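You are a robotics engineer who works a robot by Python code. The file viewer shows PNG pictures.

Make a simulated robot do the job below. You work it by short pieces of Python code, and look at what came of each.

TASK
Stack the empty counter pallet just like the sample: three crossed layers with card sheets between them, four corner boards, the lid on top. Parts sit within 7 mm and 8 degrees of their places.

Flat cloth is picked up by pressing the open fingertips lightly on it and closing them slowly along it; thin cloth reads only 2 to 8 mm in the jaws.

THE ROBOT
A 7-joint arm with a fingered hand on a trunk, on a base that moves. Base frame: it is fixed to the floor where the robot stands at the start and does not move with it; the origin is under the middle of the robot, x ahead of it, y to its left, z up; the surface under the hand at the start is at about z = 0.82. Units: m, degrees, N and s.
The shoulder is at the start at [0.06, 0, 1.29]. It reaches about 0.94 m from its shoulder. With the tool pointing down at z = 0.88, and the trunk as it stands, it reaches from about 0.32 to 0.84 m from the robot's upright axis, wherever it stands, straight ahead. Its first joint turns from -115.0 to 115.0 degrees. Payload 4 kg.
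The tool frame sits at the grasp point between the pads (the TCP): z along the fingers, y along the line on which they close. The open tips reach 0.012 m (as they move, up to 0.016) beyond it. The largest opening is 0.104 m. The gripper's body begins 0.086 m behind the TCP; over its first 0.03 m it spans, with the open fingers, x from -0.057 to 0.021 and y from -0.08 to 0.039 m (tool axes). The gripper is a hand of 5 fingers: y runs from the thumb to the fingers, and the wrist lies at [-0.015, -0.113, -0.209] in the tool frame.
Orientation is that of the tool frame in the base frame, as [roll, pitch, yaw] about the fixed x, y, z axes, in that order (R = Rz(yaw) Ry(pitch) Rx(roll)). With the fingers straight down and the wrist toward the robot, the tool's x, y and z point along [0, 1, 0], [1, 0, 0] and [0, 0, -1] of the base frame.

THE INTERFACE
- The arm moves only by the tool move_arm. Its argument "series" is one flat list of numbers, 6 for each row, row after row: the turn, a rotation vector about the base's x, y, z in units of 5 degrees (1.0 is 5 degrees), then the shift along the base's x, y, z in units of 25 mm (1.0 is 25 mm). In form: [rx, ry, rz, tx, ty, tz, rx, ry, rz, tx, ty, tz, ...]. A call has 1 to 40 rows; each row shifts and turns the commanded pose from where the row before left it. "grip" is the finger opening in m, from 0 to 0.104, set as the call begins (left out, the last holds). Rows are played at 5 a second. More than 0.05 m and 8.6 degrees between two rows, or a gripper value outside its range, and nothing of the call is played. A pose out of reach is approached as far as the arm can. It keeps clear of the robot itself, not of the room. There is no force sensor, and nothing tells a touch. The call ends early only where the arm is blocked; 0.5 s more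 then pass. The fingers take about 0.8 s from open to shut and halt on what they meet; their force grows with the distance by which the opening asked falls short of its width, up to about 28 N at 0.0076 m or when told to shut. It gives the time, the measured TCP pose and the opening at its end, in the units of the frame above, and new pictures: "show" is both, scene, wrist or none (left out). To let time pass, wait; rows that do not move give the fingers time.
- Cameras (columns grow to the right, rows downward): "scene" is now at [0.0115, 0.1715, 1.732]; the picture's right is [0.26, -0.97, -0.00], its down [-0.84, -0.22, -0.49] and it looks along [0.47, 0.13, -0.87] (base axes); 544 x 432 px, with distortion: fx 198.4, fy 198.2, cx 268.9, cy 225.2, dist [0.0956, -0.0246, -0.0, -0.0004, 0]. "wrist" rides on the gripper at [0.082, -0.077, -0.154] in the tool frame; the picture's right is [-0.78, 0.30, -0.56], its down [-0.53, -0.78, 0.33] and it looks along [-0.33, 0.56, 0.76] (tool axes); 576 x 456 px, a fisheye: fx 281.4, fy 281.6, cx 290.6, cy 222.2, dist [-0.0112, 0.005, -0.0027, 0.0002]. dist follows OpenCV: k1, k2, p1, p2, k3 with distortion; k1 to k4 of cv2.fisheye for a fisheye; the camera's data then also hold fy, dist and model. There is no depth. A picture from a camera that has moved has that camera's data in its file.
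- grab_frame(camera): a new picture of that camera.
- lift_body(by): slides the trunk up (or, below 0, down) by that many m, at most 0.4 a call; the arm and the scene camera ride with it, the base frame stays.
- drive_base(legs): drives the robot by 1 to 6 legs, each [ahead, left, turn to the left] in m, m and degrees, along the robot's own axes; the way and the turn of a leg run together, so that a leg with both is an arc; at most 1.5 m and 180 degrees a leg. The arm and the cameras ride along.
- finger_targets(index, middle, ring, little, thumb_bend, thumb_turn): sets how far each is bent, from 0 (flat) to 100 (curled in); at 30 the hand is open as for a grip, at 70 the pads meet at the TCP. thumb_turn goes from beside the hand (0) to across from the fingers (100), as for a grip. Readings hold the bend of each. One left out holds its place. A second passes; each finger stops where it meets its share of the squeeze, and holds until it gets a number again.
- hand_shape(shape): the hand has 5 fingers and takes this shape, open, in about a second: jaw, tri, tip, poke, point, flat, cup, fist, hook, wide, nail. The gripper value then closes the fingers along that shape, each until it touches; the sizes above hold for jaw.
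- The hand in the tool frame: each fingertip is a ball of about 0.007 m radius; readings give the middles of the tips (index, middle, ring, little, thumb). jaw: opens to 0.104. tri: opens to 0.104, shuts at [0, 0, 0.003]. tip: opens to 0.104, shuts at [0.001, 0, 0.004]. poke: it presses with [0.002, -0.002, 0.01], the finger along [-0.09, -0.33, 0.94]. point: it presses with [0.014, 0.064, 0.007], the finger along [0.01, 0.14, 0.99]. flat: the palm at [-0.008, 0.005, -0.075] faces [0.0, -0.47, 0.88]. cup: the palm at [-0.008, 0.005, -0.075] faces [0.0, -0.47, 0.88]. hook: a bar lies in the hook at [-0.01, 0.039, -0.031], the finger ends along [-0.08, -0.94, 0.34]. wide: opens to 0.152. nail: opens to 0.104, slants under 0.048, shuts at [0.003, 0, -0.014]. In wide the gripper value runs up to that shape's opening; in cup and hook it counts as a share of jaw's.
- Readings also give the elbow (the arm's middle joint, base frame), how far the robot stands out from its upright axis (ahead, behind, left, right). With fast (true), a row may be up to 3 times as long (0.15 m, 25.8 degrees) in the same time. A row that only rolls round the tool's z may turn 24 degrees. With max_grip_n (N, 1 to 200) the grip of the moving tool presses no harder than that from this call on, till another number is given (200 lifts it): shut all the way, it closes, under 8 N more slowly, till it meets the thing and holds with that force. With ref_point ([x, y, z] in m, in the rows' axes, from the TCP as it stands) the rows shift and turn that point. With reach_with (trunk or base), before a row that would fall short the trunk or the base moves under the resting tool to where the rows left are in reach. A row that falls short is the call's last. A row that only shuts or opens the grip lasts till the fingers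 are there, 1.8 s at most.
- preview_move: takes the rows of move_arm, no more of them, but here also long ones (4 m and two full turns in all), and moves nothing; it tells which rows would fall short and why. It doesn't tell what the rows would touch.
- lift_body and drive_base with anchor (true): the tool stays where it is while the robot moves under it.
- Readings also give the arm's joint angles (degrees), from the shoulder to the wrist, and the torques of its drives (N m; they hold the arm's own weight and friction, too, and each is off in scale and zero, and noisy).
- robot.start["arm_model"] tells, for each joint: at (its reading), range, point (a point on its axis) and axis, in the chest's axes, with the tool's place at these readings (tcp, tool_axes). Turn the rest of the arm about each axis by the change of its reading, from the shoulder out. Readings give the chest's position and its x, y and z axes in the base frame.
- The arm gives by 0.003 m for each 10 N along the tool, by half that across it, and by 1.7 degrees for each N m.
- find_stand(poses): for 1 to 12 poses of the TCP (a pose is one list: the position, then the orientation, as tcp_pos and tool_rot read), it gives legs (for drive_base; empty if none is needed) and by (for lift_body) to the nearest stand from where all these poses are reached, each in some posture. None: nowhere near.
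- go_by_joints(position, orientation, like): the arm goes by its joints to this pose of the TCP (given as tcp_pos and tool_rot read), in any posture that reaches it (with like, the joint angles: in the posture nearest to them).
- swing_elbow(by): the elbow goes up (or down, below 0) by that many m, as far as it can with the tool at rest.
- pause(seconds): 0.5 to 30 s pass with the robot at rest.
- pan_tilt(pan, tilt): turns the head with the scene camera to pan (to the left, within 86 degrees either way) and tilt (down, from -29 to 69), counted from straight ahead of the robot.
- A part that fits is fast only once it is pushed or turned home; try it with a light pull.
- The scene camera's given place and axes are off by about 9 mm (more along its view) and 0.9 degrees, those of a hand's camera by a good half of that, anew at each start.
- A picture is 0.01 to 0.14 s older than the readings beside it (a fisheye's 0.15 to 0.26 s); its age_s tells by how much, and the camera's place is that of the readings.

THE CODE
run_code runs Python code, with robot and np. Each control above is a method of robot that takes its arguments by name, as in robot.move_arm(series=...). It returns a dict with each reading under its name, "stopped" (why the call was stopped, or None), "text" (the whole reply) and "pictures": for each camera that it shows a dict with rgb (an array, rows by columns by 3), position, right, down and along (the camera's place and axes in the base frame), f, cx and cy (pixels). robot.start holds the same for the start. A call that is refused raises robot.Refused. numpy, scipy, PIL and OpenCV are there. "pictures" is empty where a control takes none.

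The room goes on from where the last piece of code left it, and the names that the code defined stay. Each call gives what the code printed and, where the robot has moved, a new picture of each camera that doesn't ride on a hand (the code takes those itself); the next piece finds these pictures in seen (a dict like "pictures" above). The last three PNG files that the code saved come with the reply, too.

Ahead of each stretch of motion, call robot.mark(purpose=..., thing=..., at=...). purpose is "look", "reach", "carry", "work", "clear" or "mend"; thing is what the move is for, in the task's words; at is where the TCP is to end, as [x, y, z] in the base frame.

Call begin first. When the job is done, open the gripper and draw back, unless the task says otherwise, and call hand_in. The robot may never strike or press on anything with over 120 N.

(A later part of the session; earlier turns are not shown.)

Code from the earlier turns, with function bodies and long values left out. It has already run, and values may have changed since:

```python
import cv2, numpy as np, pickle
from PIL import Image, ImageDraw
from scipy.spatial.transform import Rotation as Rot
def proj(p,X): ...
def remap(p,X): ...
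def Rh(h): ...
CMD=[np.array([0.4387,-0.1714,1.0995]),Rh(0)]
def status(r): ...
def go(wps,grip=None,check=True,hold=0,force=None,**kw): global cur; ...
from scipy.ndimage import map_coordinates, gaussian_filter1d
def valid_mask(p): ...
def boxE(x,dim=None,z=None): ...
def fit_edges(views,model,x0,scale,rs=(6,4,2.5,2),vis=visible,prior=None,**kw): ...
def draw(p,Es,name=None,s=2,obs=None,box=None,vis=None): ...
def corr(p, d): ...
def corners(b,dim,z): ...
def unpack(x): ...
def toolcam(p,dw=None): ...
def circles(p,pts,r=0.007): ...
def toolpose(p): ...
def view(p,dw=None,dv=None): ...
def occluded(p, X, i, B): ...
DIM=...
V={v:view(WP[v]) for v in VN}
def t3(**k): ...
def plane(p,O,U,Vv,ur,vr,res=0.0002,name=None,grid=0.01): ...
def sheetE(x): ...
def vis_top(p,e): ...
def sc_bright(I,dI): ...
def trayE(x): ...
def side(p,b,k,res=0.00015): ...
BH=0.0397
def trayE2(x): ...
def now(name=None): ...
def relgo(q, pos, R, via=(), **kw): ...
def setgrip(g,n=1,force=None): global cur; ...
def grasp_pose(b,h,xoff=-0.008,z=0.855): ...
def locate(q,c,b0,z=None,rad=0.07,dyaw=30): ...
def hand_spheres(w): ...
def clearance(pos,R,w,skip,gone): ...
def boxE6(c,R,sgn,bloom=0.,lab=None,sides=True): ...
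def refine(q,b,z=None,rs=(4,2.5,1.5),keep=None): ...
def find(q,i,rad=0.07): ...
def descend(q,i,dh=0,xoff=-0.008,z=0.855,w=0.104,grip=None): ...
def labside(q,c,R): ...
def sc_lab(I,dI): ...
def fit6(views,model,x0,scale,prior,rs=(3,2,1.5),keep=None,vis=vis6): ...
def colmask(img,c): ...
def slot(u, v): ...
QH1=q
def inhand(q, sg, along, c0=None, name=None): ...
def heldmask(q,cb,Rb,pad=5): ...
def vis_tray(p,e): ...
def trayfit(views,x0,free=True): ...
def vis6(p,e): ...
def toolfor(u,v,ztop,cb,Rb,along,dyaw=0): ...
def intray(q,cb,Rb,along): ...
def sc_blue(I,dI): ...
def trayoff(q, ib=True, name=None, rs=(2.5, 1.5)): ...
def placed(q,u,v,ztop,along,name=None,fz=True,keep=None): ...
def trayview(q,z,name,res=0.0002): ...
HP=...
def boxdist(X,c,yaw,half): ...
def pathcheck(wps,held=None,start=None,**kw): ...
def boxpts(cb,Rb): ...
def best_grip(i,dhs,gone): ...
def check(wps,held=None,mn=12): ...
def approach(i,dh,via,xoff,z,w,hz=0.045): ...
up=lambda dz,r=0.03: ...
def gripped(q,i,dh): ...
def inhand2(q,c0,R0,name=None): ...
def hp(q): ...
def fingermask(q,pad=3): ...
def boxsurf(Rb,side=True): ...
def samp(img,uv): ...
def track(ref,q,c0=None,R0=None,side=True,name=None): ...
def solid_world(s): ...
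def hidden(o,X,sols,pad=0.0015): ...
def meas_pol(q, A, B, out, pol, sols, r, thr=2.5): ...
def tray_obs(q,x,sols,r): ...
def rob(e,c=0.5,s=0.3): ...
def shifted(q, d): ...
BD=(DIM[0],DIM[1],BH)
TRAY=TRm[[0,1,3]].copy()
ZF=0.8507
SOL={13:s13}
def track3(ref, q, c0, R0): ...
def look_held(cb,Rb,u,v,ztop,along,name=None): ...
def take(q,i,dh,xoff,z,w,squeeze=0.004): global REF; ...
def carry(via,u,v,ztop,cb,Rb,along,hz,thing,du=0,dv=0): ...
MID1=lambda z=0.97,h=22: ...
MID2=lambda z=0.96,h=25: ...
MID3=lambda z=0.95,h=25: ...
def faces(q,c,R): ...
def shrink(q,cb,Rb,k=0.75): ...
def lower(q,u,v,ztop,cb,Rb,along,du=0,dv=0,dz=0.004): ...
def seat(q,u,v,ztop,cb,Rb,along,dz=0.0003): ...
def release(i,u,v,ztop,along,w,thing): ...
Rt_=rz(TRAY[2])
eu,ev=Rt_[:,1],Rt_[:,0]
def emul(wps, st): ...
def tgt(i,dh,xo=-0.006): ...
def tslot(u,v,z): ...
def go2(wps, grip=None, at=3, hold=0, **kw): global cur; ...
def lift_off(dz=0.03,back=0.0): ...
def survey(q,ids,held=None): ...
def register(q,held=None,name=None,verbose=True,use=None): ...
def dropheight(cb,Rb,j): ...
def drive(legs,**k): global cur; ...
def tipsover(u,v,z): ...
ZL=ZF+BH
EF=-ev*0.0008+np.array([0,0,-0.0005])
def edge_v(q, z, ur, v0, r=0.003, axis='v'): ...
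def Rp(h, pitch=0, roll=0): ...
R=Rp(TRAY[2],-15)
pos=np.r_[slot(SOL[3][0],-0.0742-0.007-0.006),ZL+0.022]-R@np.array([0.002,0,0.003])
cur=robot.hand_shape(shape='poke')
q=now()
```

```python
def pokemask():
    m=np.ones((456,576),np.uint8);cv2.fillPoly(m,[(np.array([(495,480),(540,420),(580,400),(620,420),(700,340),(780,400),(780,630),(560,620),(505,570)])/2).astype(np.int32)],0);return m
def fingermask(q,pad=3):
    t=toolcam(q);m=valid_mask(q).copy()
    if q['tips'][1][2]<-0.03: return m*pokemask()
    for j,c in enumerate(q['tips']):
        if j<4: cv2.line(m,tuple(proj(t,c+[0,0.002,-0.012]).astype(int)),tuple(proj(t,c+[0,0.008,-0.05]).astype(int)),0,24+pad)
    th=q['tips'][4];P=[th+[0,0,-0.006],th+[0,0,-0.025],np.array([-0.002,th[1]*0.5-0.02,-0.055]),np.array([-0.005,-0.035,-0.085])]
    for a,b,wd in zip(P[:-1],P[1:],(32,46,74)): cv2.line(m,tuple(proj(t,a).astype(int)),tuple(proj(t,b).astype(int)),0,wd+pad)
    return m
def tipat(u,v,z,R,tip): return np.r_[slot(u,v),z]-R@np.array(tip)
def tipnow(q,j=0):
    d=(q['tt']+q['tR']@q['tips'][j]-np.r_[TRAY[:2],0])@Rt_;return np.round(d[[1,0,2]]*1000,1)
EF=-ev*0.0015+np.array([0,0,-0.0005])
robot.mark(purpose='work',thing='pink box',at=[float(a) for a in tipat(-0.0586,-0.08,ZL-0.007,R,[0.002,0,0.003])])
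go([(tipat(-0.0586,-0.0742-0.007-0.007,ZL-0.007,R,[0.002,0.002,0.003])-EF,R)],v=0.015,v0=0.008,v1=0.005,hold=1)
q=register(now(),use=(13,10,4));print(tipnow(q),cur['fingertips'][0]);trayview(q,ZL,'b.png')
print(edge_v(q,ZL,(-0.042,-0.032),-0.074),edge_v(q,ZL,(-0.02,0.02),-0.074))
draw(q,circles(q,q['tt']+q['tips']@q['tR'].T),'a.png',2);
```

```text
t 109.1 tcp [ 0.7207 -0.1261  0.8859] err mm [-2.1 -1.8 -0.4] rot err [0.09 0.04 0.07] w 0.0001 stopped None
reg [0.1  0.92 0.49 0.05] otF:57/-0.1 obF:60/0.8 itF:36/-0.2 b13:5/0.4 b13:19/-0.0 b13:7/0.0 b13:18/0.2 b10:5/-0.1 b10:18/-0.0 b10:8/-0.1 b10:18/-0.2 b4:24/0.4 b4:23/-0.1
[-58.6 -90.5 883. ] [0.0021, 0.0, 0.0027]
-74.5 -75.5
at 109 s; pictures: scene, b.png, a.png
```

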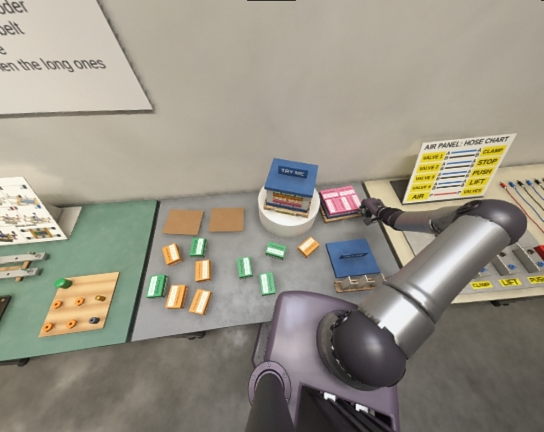

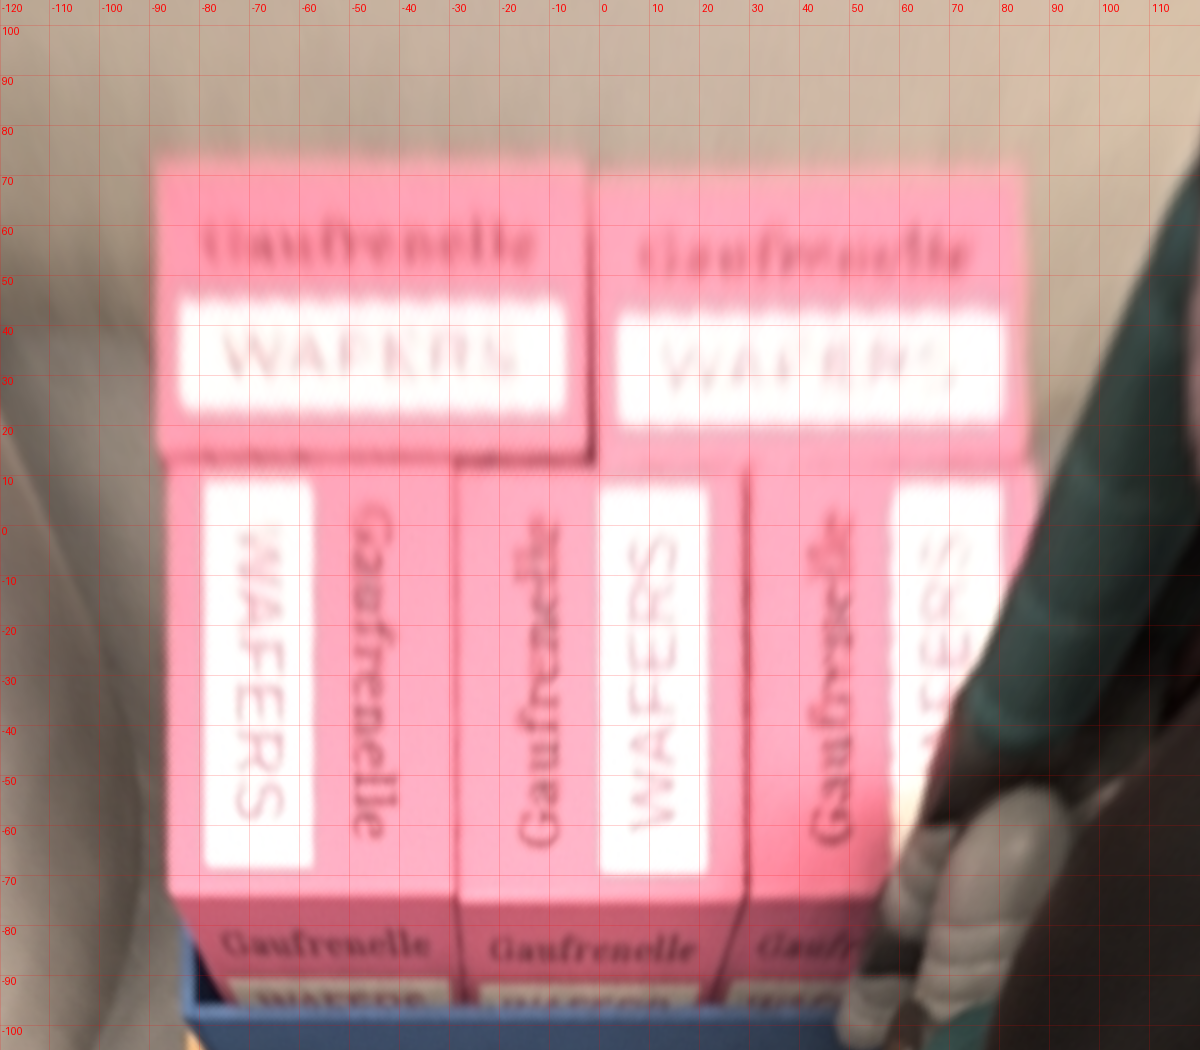

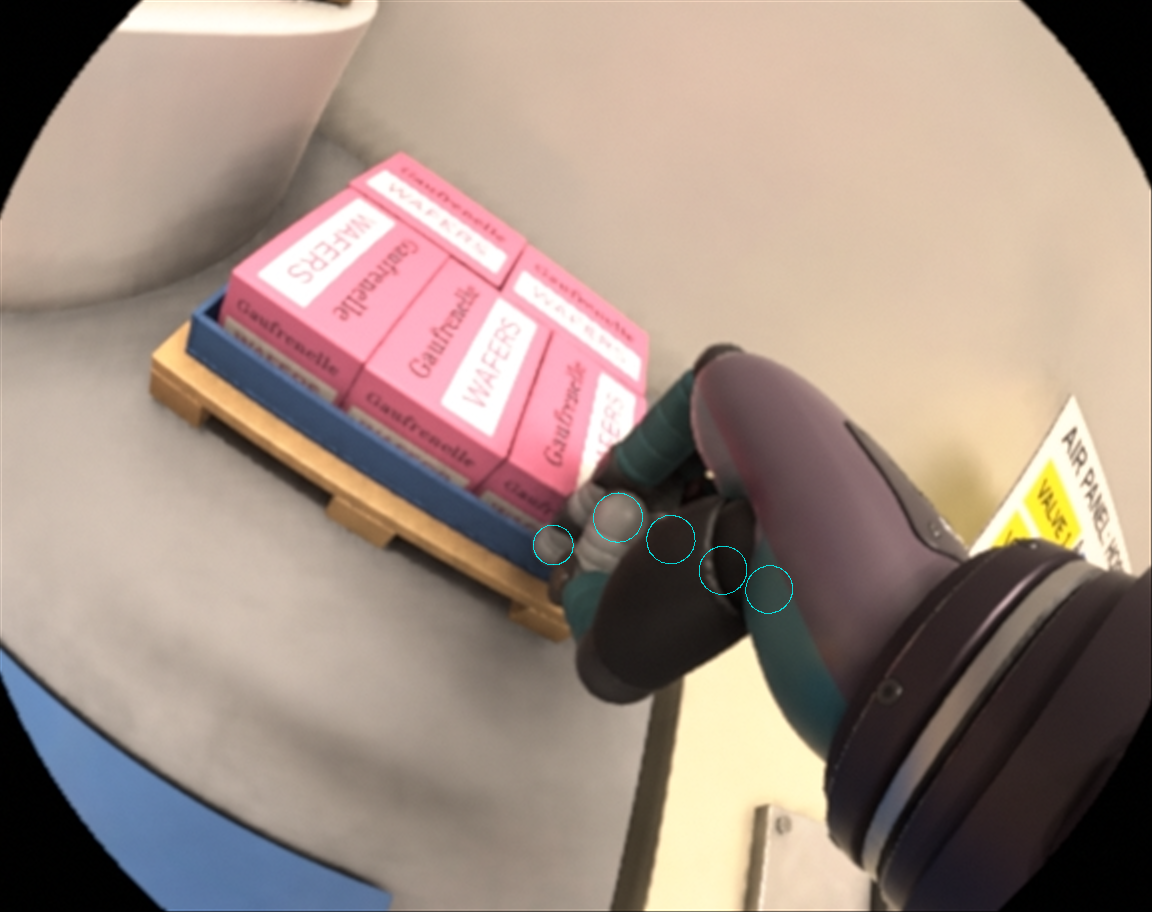

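```python
def d3(q): return edge_v(q,ZL,(-0.045,-0.032),-0.0735)-edge_v(q,ZL,(-0.025,0.0),-0.075)
r0=d3(q);print(r0)
go([(CMD[0]+ev*0.0095,CMD[1])],v=0.005,v0=0.005,v1=0.002,hold=1)
q=register(now(),use=(13,10,4));mv=d3(q)-r0;print('moved',mv,tipnow(q))
if mv<1.1:
    go([(CMD[0]+ev*(0.0017-max(mv,0)*1e-3),CMD[1])],v=0.002,v0=0.002,v1=0.002,hold=1)
    q=register(now(),use=(13,10,4));mv=d3(q)-r0;print('moved',mv,tipnow(q))
survey(q,(3,9));trayview(q,ZL,'a.png');
```

```text
0.9000000000000057
t 109.9 tcp [ 0.7298 -0.1203  0.8874] err mm [-1.5 -0.3  1.1] rot err [0.05 0.13 0.07] w 0.0001 stopped None
reg [ 0.69 -1.61 -0.15  0.08] otF:60/-0.1 obF:65/0.9 itF:46/-0.2 b13:5/0.2 b13:20/-0.1 b13:7/-0.2 b13:20/0.0 b10:6/0.0 b10:19/0.1 b10:8/0.2 b10:19/0.1 b4:25/0.3 b4:23/-0.2
moved -0.10000000000000853 [-57.5 -83.  883.6]
t 110.5 tcp [ 0.7309 -0.1196  0.886 ] err mm [-2.  -0.3 -0.3] rot err [0.09 0.04 0.07] w 0.0001 stopped None
reg [ 0.95 -0.6   0.29  0.02] otF:61/-0.1 obF:70/0.8 itF:47/-0.2 b13:5/0.1 b13:21/-0.1 b13:8/-0.0 b13:20/0.1 b10:6/-0.1 b10:19/0.0 b10:8/0.1 b10:20/-0.1 b4:25/0.3 b4:23/-0.2
moved 1.6999999999999886 [-57.7 -79.3 883. ]
3 placed: du 0.0 dv 0.0 dz 0.0 dyaw 0.00 (9.0, 1)
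    -> [-58.2 -30.6] 0.0
9 placed: du 0.0 dv 0.9 dz 0.0 dyaw 0.13 (0.06, 40)
    -> [-42.5  43.5] 90.13
at 111 s; pictures: scene, a.png
```

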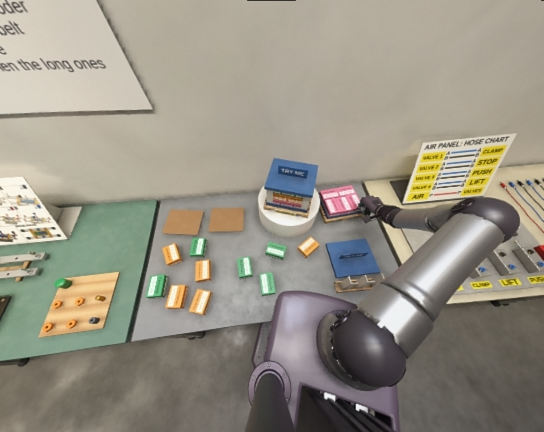

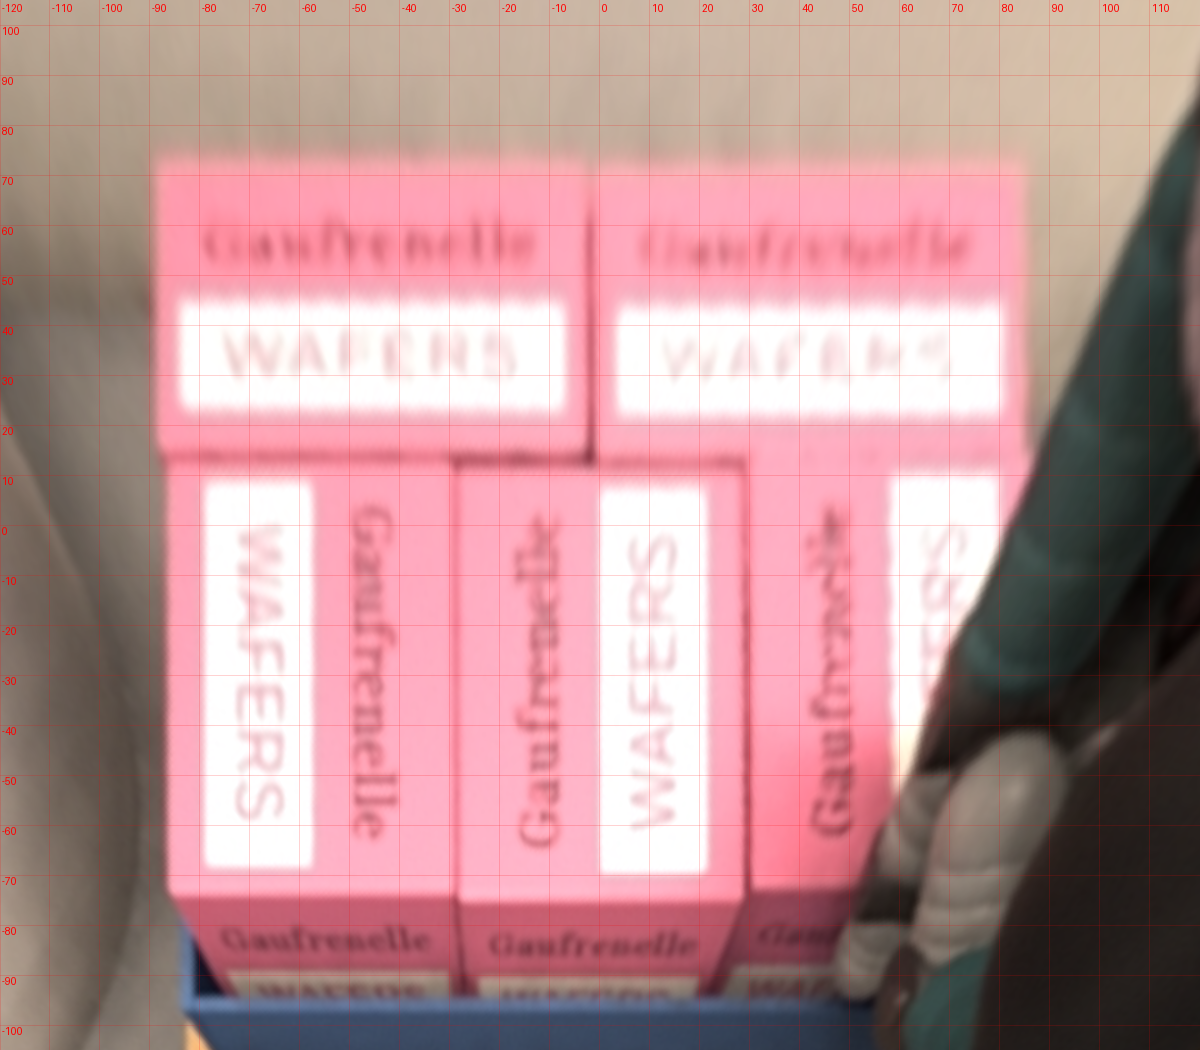

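```python
SOL[3]=(-0.0586,-0.0290,ZL,0.3,BD)
HPJ=list(HP)
HPP=[(np.array([0.002,0,0.003]),0.008),(np.array([0.005,0.012,-0.025]),0.01),(np.array([0.008,0.03,-0.06]),0.014),(np.array([0.012,0.0,-0.038]),0.009),(np.array([0.012,-0.04,-0.04]),0.013),(np.array([0.005,-0.04,-0.08]),0.02),(np.array([0.005,0.025,-0.1]),0.02),(np.array([-0.045,0.02,-0.06]),0.015)]+HPJ[-3:]
HP=HPP
R=Rp(TRAY[2]+22,0);TIP=[0.002,0,0.003];zc=ZL-0.007
s4=SOL[4];vb=s4[1]+DIM[1]/2;ul=s4[0]+DIM[0]/2
w1=[(CMD[0]-ev*0.006+[0,0,0.004],CMD[1],0.003),(CMD[0]-ev*0.006+[0,0,0.035],CMD[1],0.015),(tipat(s4[0],vb+0.013,ZL+0.03,R,TIP)-EF,R,0.015),(tipat(s4[0],vb+0.013,zc,R,TIP)-EF,R,0.003),(tipat(s4[0],vb+0.007+0.001,zc,R,TIP)-EF,R)]
print(pathcheck(w1+[(tipat(ul+0.014,vb+0.012,zc,R,TIP),R),(tipat(ul+0.014,s4[1],zc,R,TIP),R)]))
robot.mark(purpose='work',thing='pink box',at=[float(a) for a in w1[-1][0]])
go(w1,v=0.03,v0=0.005,v1=0.003,hold=3)
q=register(now(),use=(13,10));print(tipnow(q));survey(q,(4,));trayview(q,ZL,'a.png');
```

```text
{'boards': 144, 'sign': 131, 'sample': 6, 'ssign': 74, 'pedestal': 7, 'wall': 21}
t 114.4 tcp [0.8311 0.047  0.8885] err mm [-0.9  0.8  1.6] rot err [-0.14 -0.01 -0.23] w 0.0001 stopped None
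reg [ 0.92 -0.08 -0.71 -0.03] itL:72/0.1 b13:10/-0.1 b13:41/-0.0 b13:12/-0.1 b13:41/-0.2 b10:7/-0.0 b10:13/-0.3 b10:21/0.1
[ 47.6  82.1 883.6]
4 placed: du 0.0 dv 0.2 dz -0.0 dyaw -0.25 (0.04, 68)
    -> [45.6 45.1] 89.75
at 114 s; pictures: scene, a.png
```

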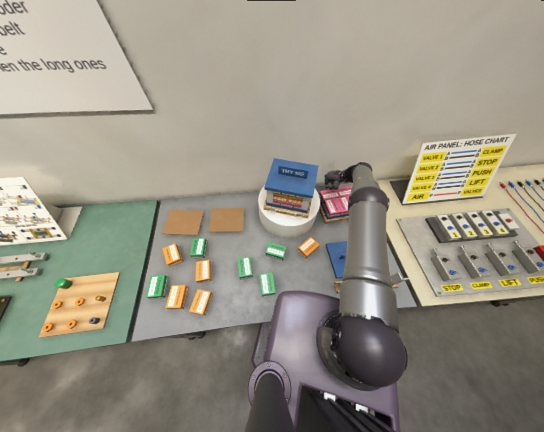

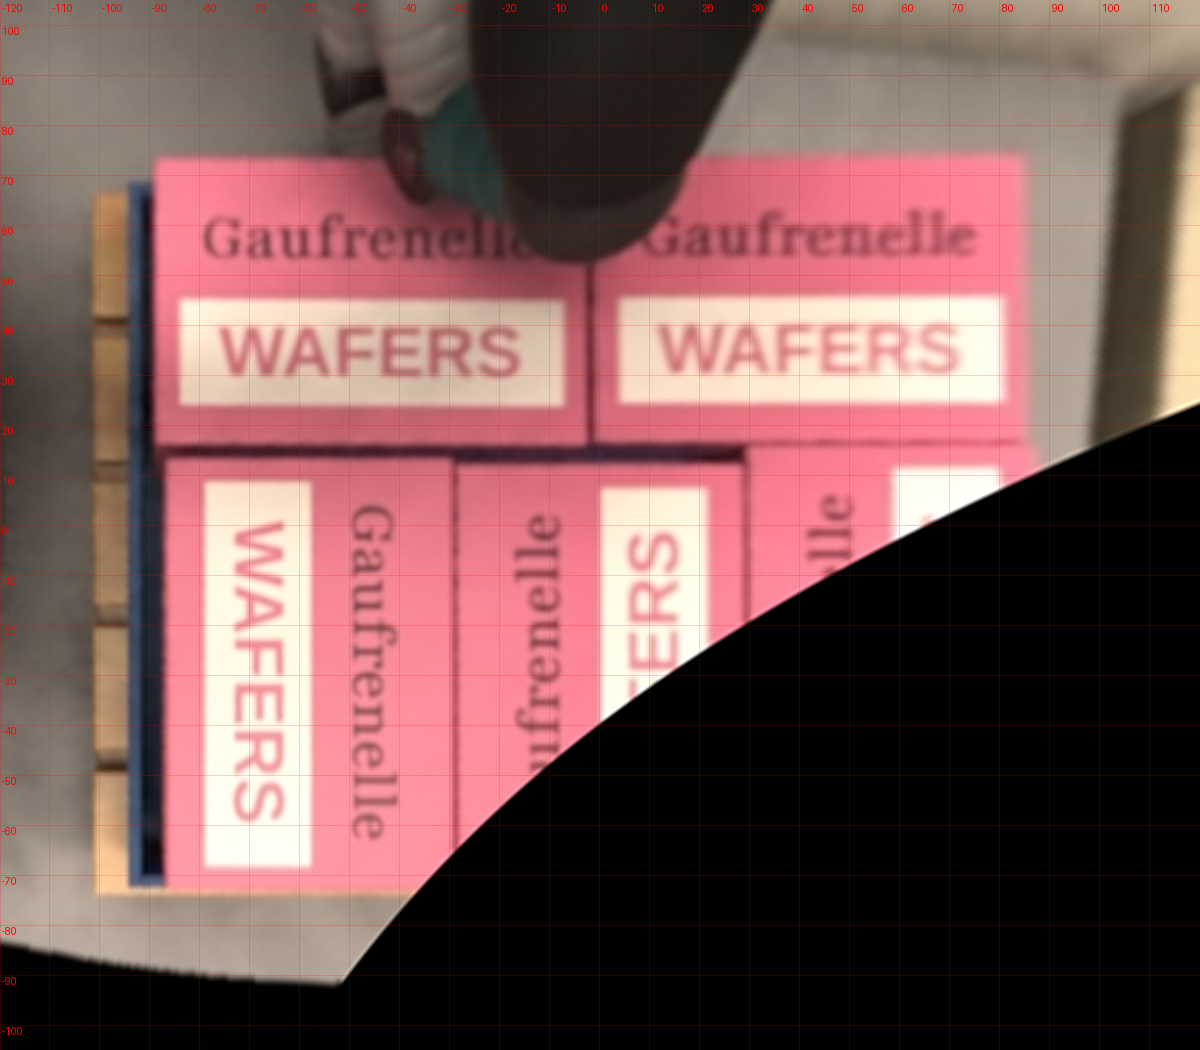

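```python
survey(q,(9,))
go([(CMD[0]-ev*0.0031-eu*0.0015,CMD[1])],v=0.002,v0=0.002,v1=0.002,hold=3)
q=register(now(),use=(13,10));t_=tipnow(q);print(t_);survey(q,(4,))
e_=q['tt']-CMD[0]
go([(CMD[0]+ev*0.007,CMD[1],0.003),(CMD[0]+ev*0.007+eu*(-0.0425-t_[0]*1e-3),CMD[1],0.003),(CMD[0]+ev*(0.0805-t_[1]*1e-3)+eu*(-0.0425-t_[0]*1e-3),CMD[1])],v=0.025,v0=0.005,v1=0.002,acc=0.008,hold=3)
q=register(now(),use=(13,10,4));t_=tipnow(q);print(t_);survey(q,(9,3));trayview(q,ZL,'a.png');
```

```text
9 placed: du 0.3 dv 2.1 dz 0.0 dyaw 0.13 (0.04, 64)
    -> [-42.2  45.6] 90.13
t 115.6 tcp [0.8298 0.0429 0.8858] err mm [-0.  -0.6 -1.1] rot err [-0.14 -0.01 -0.23] w 0.0001 stopped None
reg [ 0.45 -0.13  0.97 -0.04] itL:72/-0.0 b13:10/-0.2 b13:42/-0.1 b13:12/-0.3 b13:41/-0.3 b10:7/0.0 b10:15/-0.1 b10:23/-0.0
[ 44.1  79.  882.7]
4 placed: du -0.4 dv -1.2 dz 0.0 dyaw -0.58 (0.05, 65)
    -> [45.3 43.8] 89.42
Traceback (most recent call last):
  File "code73", line 6, in <module>
    go([(CMD[0]+ev*0.007,CMD[1],0.003),(CMD[0]+ev*0.007+eu*(-0.0425-t_[0]*1e-3),CMD[1],0.003),(CMD[0]+ev*(0.0805-t_[1]*1e-3)+eu*(-0.0425-t_[0]*1e-3),CMD[1])],v=0.025,v0=0.005,v1=0.002,acc=0.008,hold=3)
    ~~^^^^^^^^^^^^^^^^^^^^^^^^^^^^^^^^^^^^^^^^^^^^^^^^^^^^^^^^^^^^^^^^^^^^^^^^^^^^^^^^^^^^^^^^^^^^^^^^^^^^^^^^^^^^^^^^^^^^^^^^^^^^^^^^^^^^^^^^^^^^^^^^^^^^^^^^^^^^^^^^^^^^^^^^^^^^^^^^^^^^^^^^^^^^^^^^^^^
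  File "code10", line 42, in go
    if 'every row is in reach' not in t: raise RuntimeError(short(t))
                                         ^^^^^^^^^^^^^^^^^^^^^^^^^^^^
RuntimeError: would fall short: row 3, 4, 5, 6 (row 3: joint 4 at its end (1 is at the shoulder); short by 0.01 m and 0.0 degrees; no clear posture reaches the last pose from here; it does with the base 0.1 m ahead and 0.0 to the left; with reach_with the robot looks for a place from which the rows are in reach) |
at 116 s; pictures: scene
```

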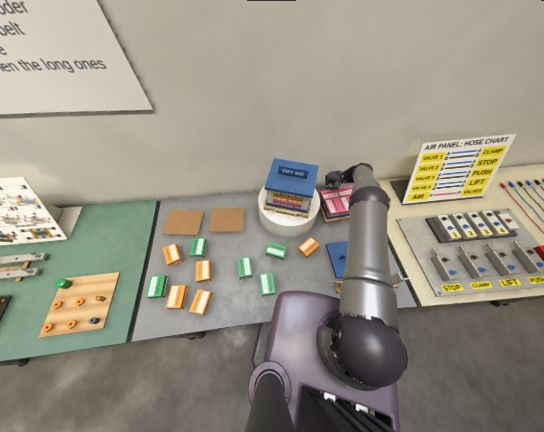

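```python
s4=SOL[4];ul=s4[0]+DIM[0]/2
for h in (15,22,30,40):
    for ro in (0,8,15):
        R=Rp(TRAY[2]+h,0,ro);P_=(tipat(ul+0.011,0.044,zc,R,TIP),R)
        c=pathcheck([P_],start=(P_[0]+[0,0,0.02],R));print(h,ro,c['sample'],c['pedestal'],end=' | ')
    print()
# pedestal's real size
def circ(c,r,z): 
    t=np.linspace(0,2*np.pi,73);P=np.c_[c[0]+r*np.cos(t),c[1]+r*np.sin(t),np.full(73,z)];return [(P[i],P[i+1]) for i in range(72)]
Es=circ((0.665,0.229),0.15,0.951)
Image.fromarray(np.hstack([draw(QH1,Es,None,2,None,(0,0,300,330)),draw(V['w1'],Es,None,2,None,(130,0,430,330))])).save('a.png')
```

```text
15 0 5 14 | 15 8 22 21 | 15 15 38 26 | 
22 0 19 10 | 22 8 31 19 | 22 15 38 26 | 
30 0 15 6 | 30 8 27 15 | 30 15 34 22 | 
40 0 11 1 | 40 8 21 9 | 40 15 29 17 |
at 116 s; pictures: a.png
```

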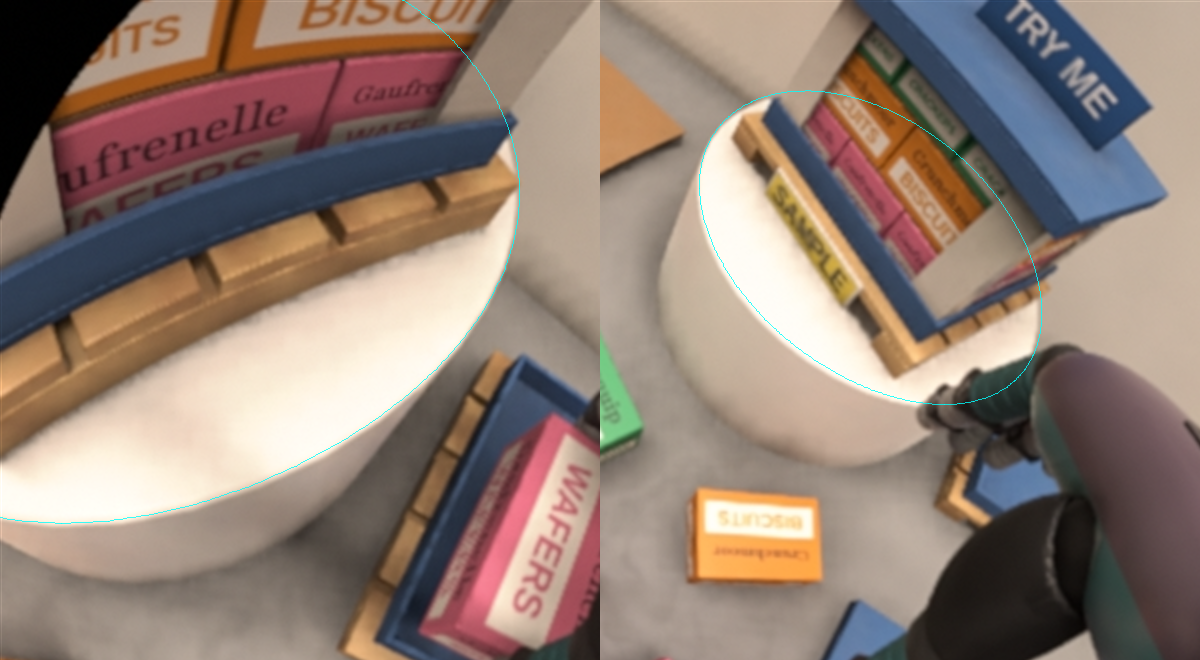

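```python
R=Rp(TRAY[2]+20,0,8);EF=q['tt']-CMD[0];EF=EF*0.5+0.5*(-ev*0.0005)
w1=[(CMD[0]+ev*0.003+[0,0,0.002],CMD[1],0.002),(CMD[0]+ev*0.003+[0,0,0.022],CMD[1],0.006),(tipat(ul+0.012,0.044,ZL+0.015,R,TIP)-EF,R,0.006),(tipat(ul+0.012,0.044,zc,R,TIP)-EF,R,0.002),(tipat(ul+0.008,0.044,zc,R,TIP)-EF,R)]
check(w1);robot.mark(purpose='work',thing='pink box',at=[float(a) for a in w1[-1][0]])
go(w1,v=0.02,v0=0.005,v1=0.002,acc=0.008,hold=3)
q=register(now(),use=(13,10));t_=tipnow(q);print(t_);survey(q,(4,))
d=(0.0437+DIM[0]/2+0.0069)-t_[0]*1e-3;print(d)
go([(CMD[0]+eu*d,CMD[1])],v=0.002,v0=0.002,v1=0.002,hold=3)
q=register(now(),use=(13,10));t_=tipnow(q);print(t_);survey(q,(4,));trayview(q,ZL,'a.png');
```

```text
path {'boards': 321, 'sign': 256, 'sample': 30, 'ssign': 80, 'pedestal': 19, 'wall': 26}
t 117.9 tcp [0.7737 0.0753 0.886 ] err mm [-1.3  1.  -0.6] rot err [ 0.14  0.14 -0.03] w 0.0001 stopped None
reg [-0.03  0.36  0.78 -0.02] obL:47/0.0 itL:46/-0.1 b13:24/-0.1 b13:10/-0.1 b13:31/-0.1 b10:5/0.2 b10:16/-0.0 b10:21/-0.1
[ 98.2  44.8 884. ]
4 placed: du 0.1 dv -0.9 dz 0.0 dyaw -0.65 (0.04, 30)
    -> [45.3 42.9] 89.35
-0.0043337741486263875
t 119.3 tcp [0.7748 0.072  0.8866] err mm [-2.1  1.6  0. ] rot err [ 0.07  0.07 -0.03] w 0.0001 stopped None
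reg [-0.74  0.36  0.12 -0.04] obL:47/0.0 itL:46/0.0 b13:26/-0.1 b13:10/-0.1 b13:29/-0.1 b10:5/0.2 b10:17/-0.2 b10:23/-0.0
[ 93.2  44.  883.9]
4 placed: du -1.4 dv 0.3 dz 0.0 dyaw -0.23 (0.07, 27)
    -> [43.9 43.2] 89.77
at 119 s; pictures: scene, a.png
```

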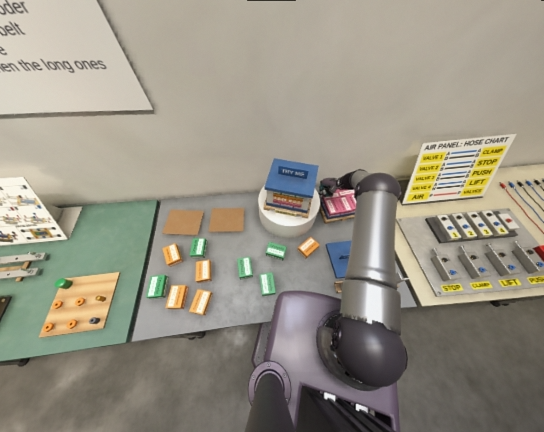

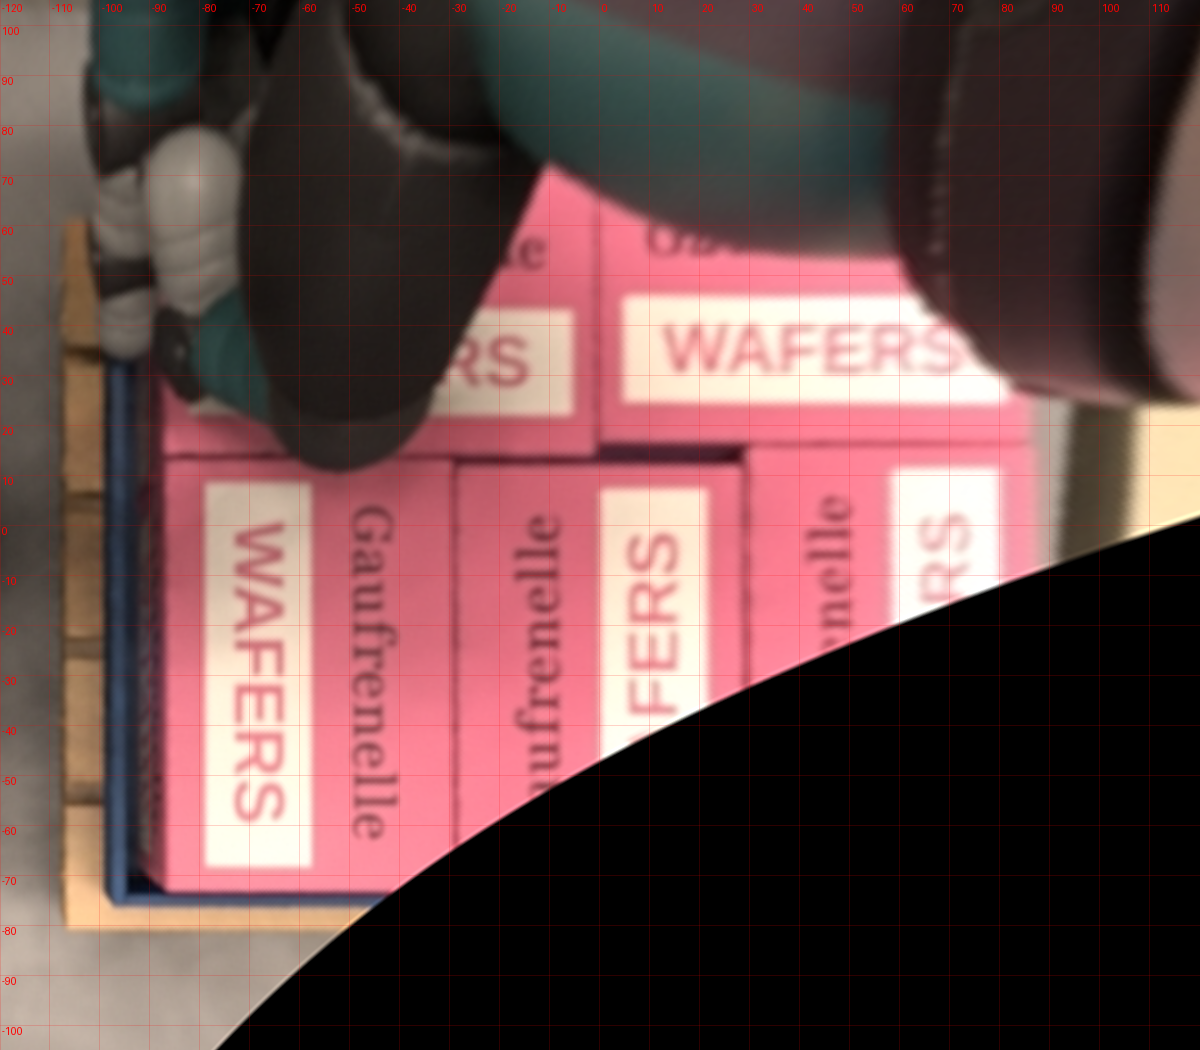

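```python
survey(q,(9,));R=Rp(TRAY[2]-12,-8,0);vb=SOL[9][1]+DIM[1]/2
w1=[(CMD[0]+eu*0.002+[0,0,0.002],CMD[1],0.002),(CMD[0]+eu*0.002+[0,0,0.024],CMD[1],0.008),(tipat(-0.047,vb+0.012,ZL+0.017,R,TIP)-EF,R,0.008),(tipat(-0.047,vb+0.012,zc,R,TIP)-EF,R,0.002),(tipat(-0.047,vb+0.008,zc,R,TIP)-EF,R)]
check(w1);robot.mark(purpose='work',thing='pink box',at=[float(a) for a in w1[-1][0]])
go(w1,v=0.03,v0=0.005,v1=0.002,acc=0.008,hold=3)
q=register(now(),use=(13,10,4));t_=tipnow(q);print(t_);survey(q,(9,))
d=(0.0435+DIM[1]/2+0.0068)-t_[1]*1e-3;print(d)
go([(CMD[0]+ev*d,CMD[1])],v=0.002,v0=0.002,v1=0.002,hold=3)
q=register(now(),use=(13,10,4));t_=tipnow(q);print(t_);survey(q,(9,3));trayview(q,ZL,'a.png');
```

```text
9 placed: du -0.9 dv 0.0 dz 0.0 dyaw -0.27 (0.05, 39)
    -> [-43.1  45.6] 89.73
path {'boards': 313, 'sign': 253, 'sample': 35, 'ssign': 85, 'pedestal': 25, 'wall': 34}
t 122.4 tcp [ 0.8716 -0.0393  0.8869] err mm [ 0.1 -1.6  0.1] rot err [-0.17 -0.15  0.07] w 0.0001 stopped None
reg [ 0.9  -0.54 -0.21  0.06] b13:12/-0.2 b13:22/0.1 b13:34/-0.3 b10:10/-0.1 b10:23/0.2 b10:25/0.1 b4:11/-1.2 b4:48/-0.2 b4:10/0.4 b4:45/-0.1
[-45.9  82.  883.5]
9 placed: du -0.5 dv 0.4 dz 0.0 dyaw -0.02 (0.08, 42)
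    -> [-43.5  46.1] 89.98
-0.0028179291008663954
t 123.6 tcp [ 0.8675 -0.0391  0.8861] err mm [-1.5 -0.2 -0.7] rot err [-0.07 -0.12  0.17] w 0.0001 stopped None
reg [ 0.57  0.51 -0.28  0.04] b13:12/-0.1 b13:24/0.2 b13:37/-0.3 b10:10/-0.1 b10:24/0.1 b10:26/0.1 b4:11/-1.1 b4:47/-0.1 b4:10/0.4 b4:45/-0.1
[-46.5  80.6 882.5]
9 placed: du 0.6 dv 0.5 dz -0.0 dyaw 1.98 (0.28, 39)
    -> [-42.9  46.6] 91.98
3 placed: du 0.0 dv 2.2 dz 0.0 dyaw 0.36 (0.06, 53)
    -> [-58.6 -26.8] 0.36
at 124 s; pictures: scene, a.png
```

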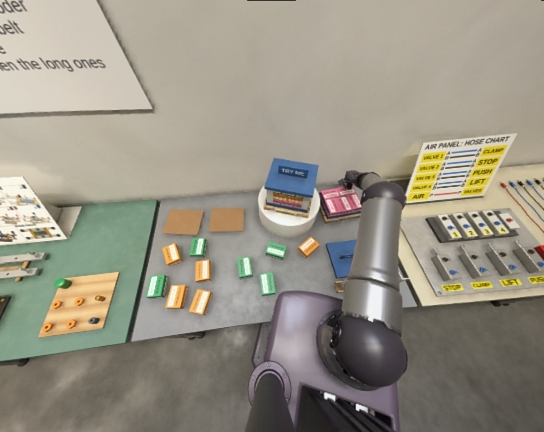

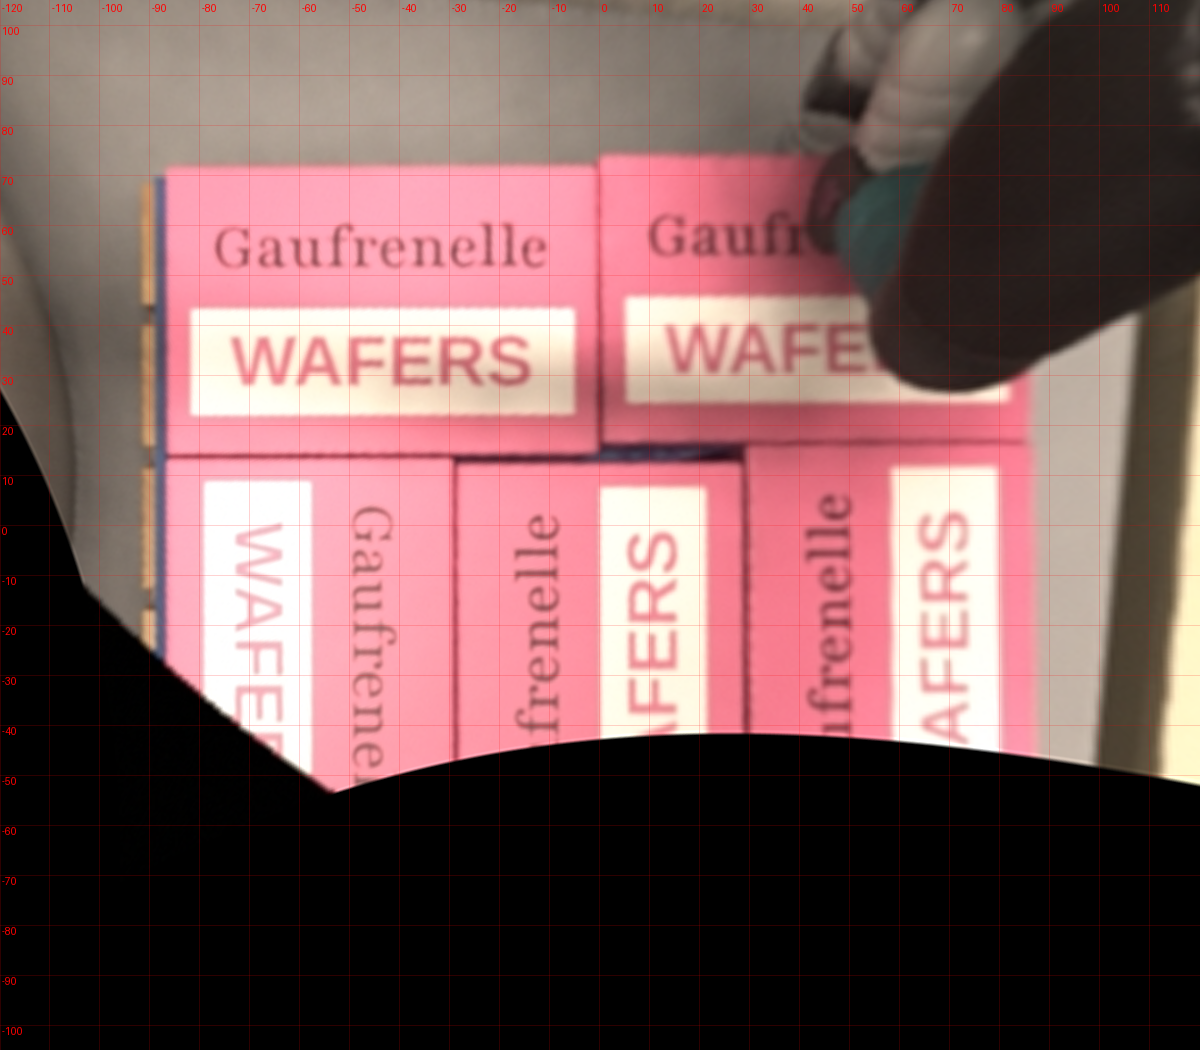

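```python
b9=lambda q:(edge_v(q,ZL,(-0.025,-0.005),0.073),edge_v(q,ZL,(0.01,0.07),0.072))
print(b9(q))
go([(CMD[0]-ev*0.002,CMD[1])],v=0.002,v0=0.002,v1=0.002,hold=3)
q=register(now(),use=(13,10,4));print(tipnow(q),b9(q));survey(q,(3,));trayview(q,ZL,'a.png');
```

```text
(np.float64(74.0), np.float64(71.9))
t 124.7 tcp [ 0.8669 -0.0418  0.8874] err mm [-0.3 -2.   0.6] rot err [-0.17 -0.15  0.07] w 0.0001 stopped None
reg [ 0.5  -0.16 -0.63  0.08] b13:12/-0.2 b13:26/0.2 b13:38/-0.3 b10:10/-0.1 b10:26/0.1 b10:28/0.1 b4:11/-1.1 b4:47/-0.3 b4:10/0.5 b4:45/-0.1
[-46.9  76.7 883.5] (np.float64(70.2), np.float64(71.9))
3 placed: du -0.3 dv 0.2 dz 0.0 dyaw 0.42 (0.07, 55)
    -> [-58.9 -26.7] 0.42
at 125 s; pictures: scene, a.png
```

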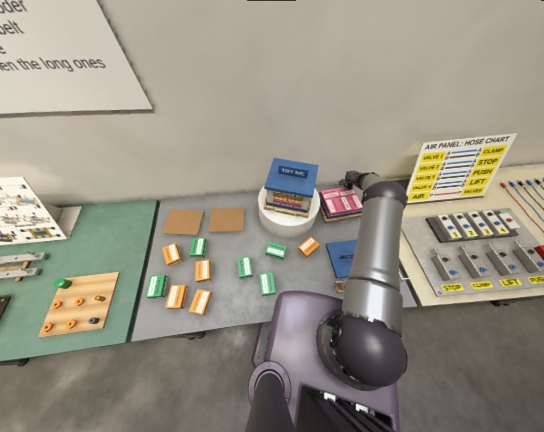

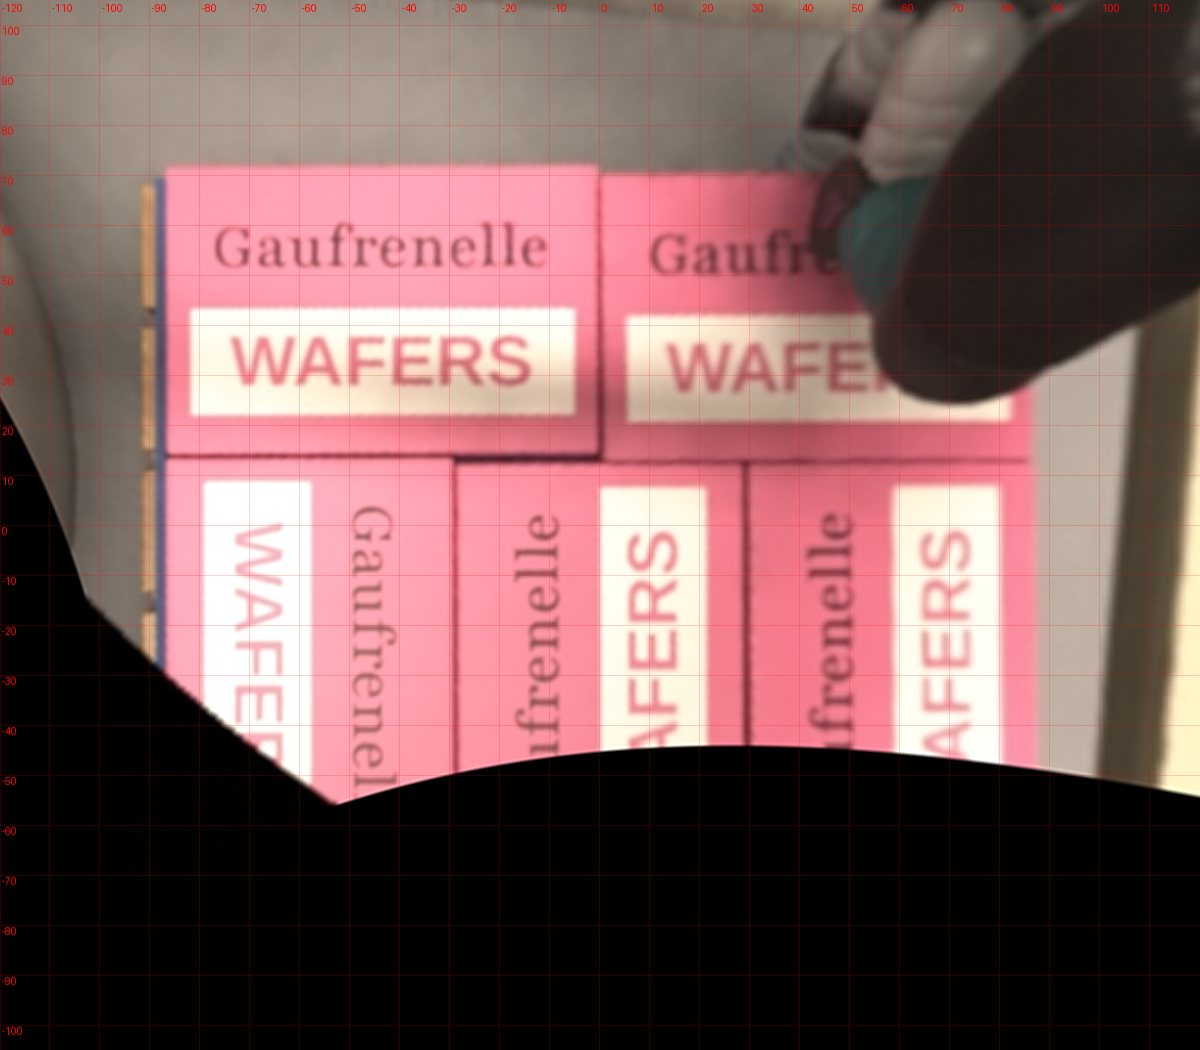

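```python
SOL[3]=(-0.0589,-0.0307,ZL,0.4,BD);SOL[9]=(-0.0435,0.0416,ZL,90,BD)
HP=HPJ
R=Rh(TRAY[2]);pos=np.r_[slot(-0.052,-0.001),ZL+0.025]
robot.mark(purpose='mend',thing='pink box',at=[float(a) for a in pos-[0,0,0.045]])
go([(CMD[0]+ev*0.003+[0,0,0.002],CMD[1],0.002),(CMD[0]+ev*0.003+[0,0,0.03],CMD[1],0.012),(pos-EF,R)],v=0.03,v0=0.005)
cur=robot.hand_shape(shape='wide');print(cur['gripper_width'],cur['fingertips'],cur['bend'])
go([(CMD[0]-[0,0,0.022],CMD[1])],grip=0.152,v=0.01,v0=0.006,v1=0.005,hold=3);print(cur['fingertips'],cur['bend'])
q=now();draw(q,circles(q,q['tt']+q['tips']@q['tR'].T),'a.png',2);
```

```text
t 126.5 tcp [ 0.7973 -0.0793  0.9145] err mm [-1.5 -2.2 -1.4] rot err [ 0.13 -0.05 -0.13] w 0.0001 stopped None
0.1442 [[0.0041, 0.0797, -0.0121], [-0.0105, 0.0772, -0.01], [-0.0267, 0.0733, -0.0122], [-0.0458, 0.0696, -0.0282], [-0.0017, -0.0798, -0.011]] [16.0, 20.0, 21.0, 13.0, 0.0, 100.0]
t 128.8 tcp [ 0.7991 -0.0794  0.8944] err mm [ 0.3 -2.3  0.5] rot err [ 0.22 -0.   -0.13] w 0.1517 stopped None
[[0.0068, 0.0826, -0.0152], [-0.0102, 0.0832, -0.0132], [-0.0264, 0.0839, -0.0154], [-0.0461, 0.0779, -0.0383], [0.0002, -0.0828, -0.0148]] [14.0, 16.0, 13.0, 0.0, 0.0, 100.0]
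at 129 s; pictures: scene, a.png
```

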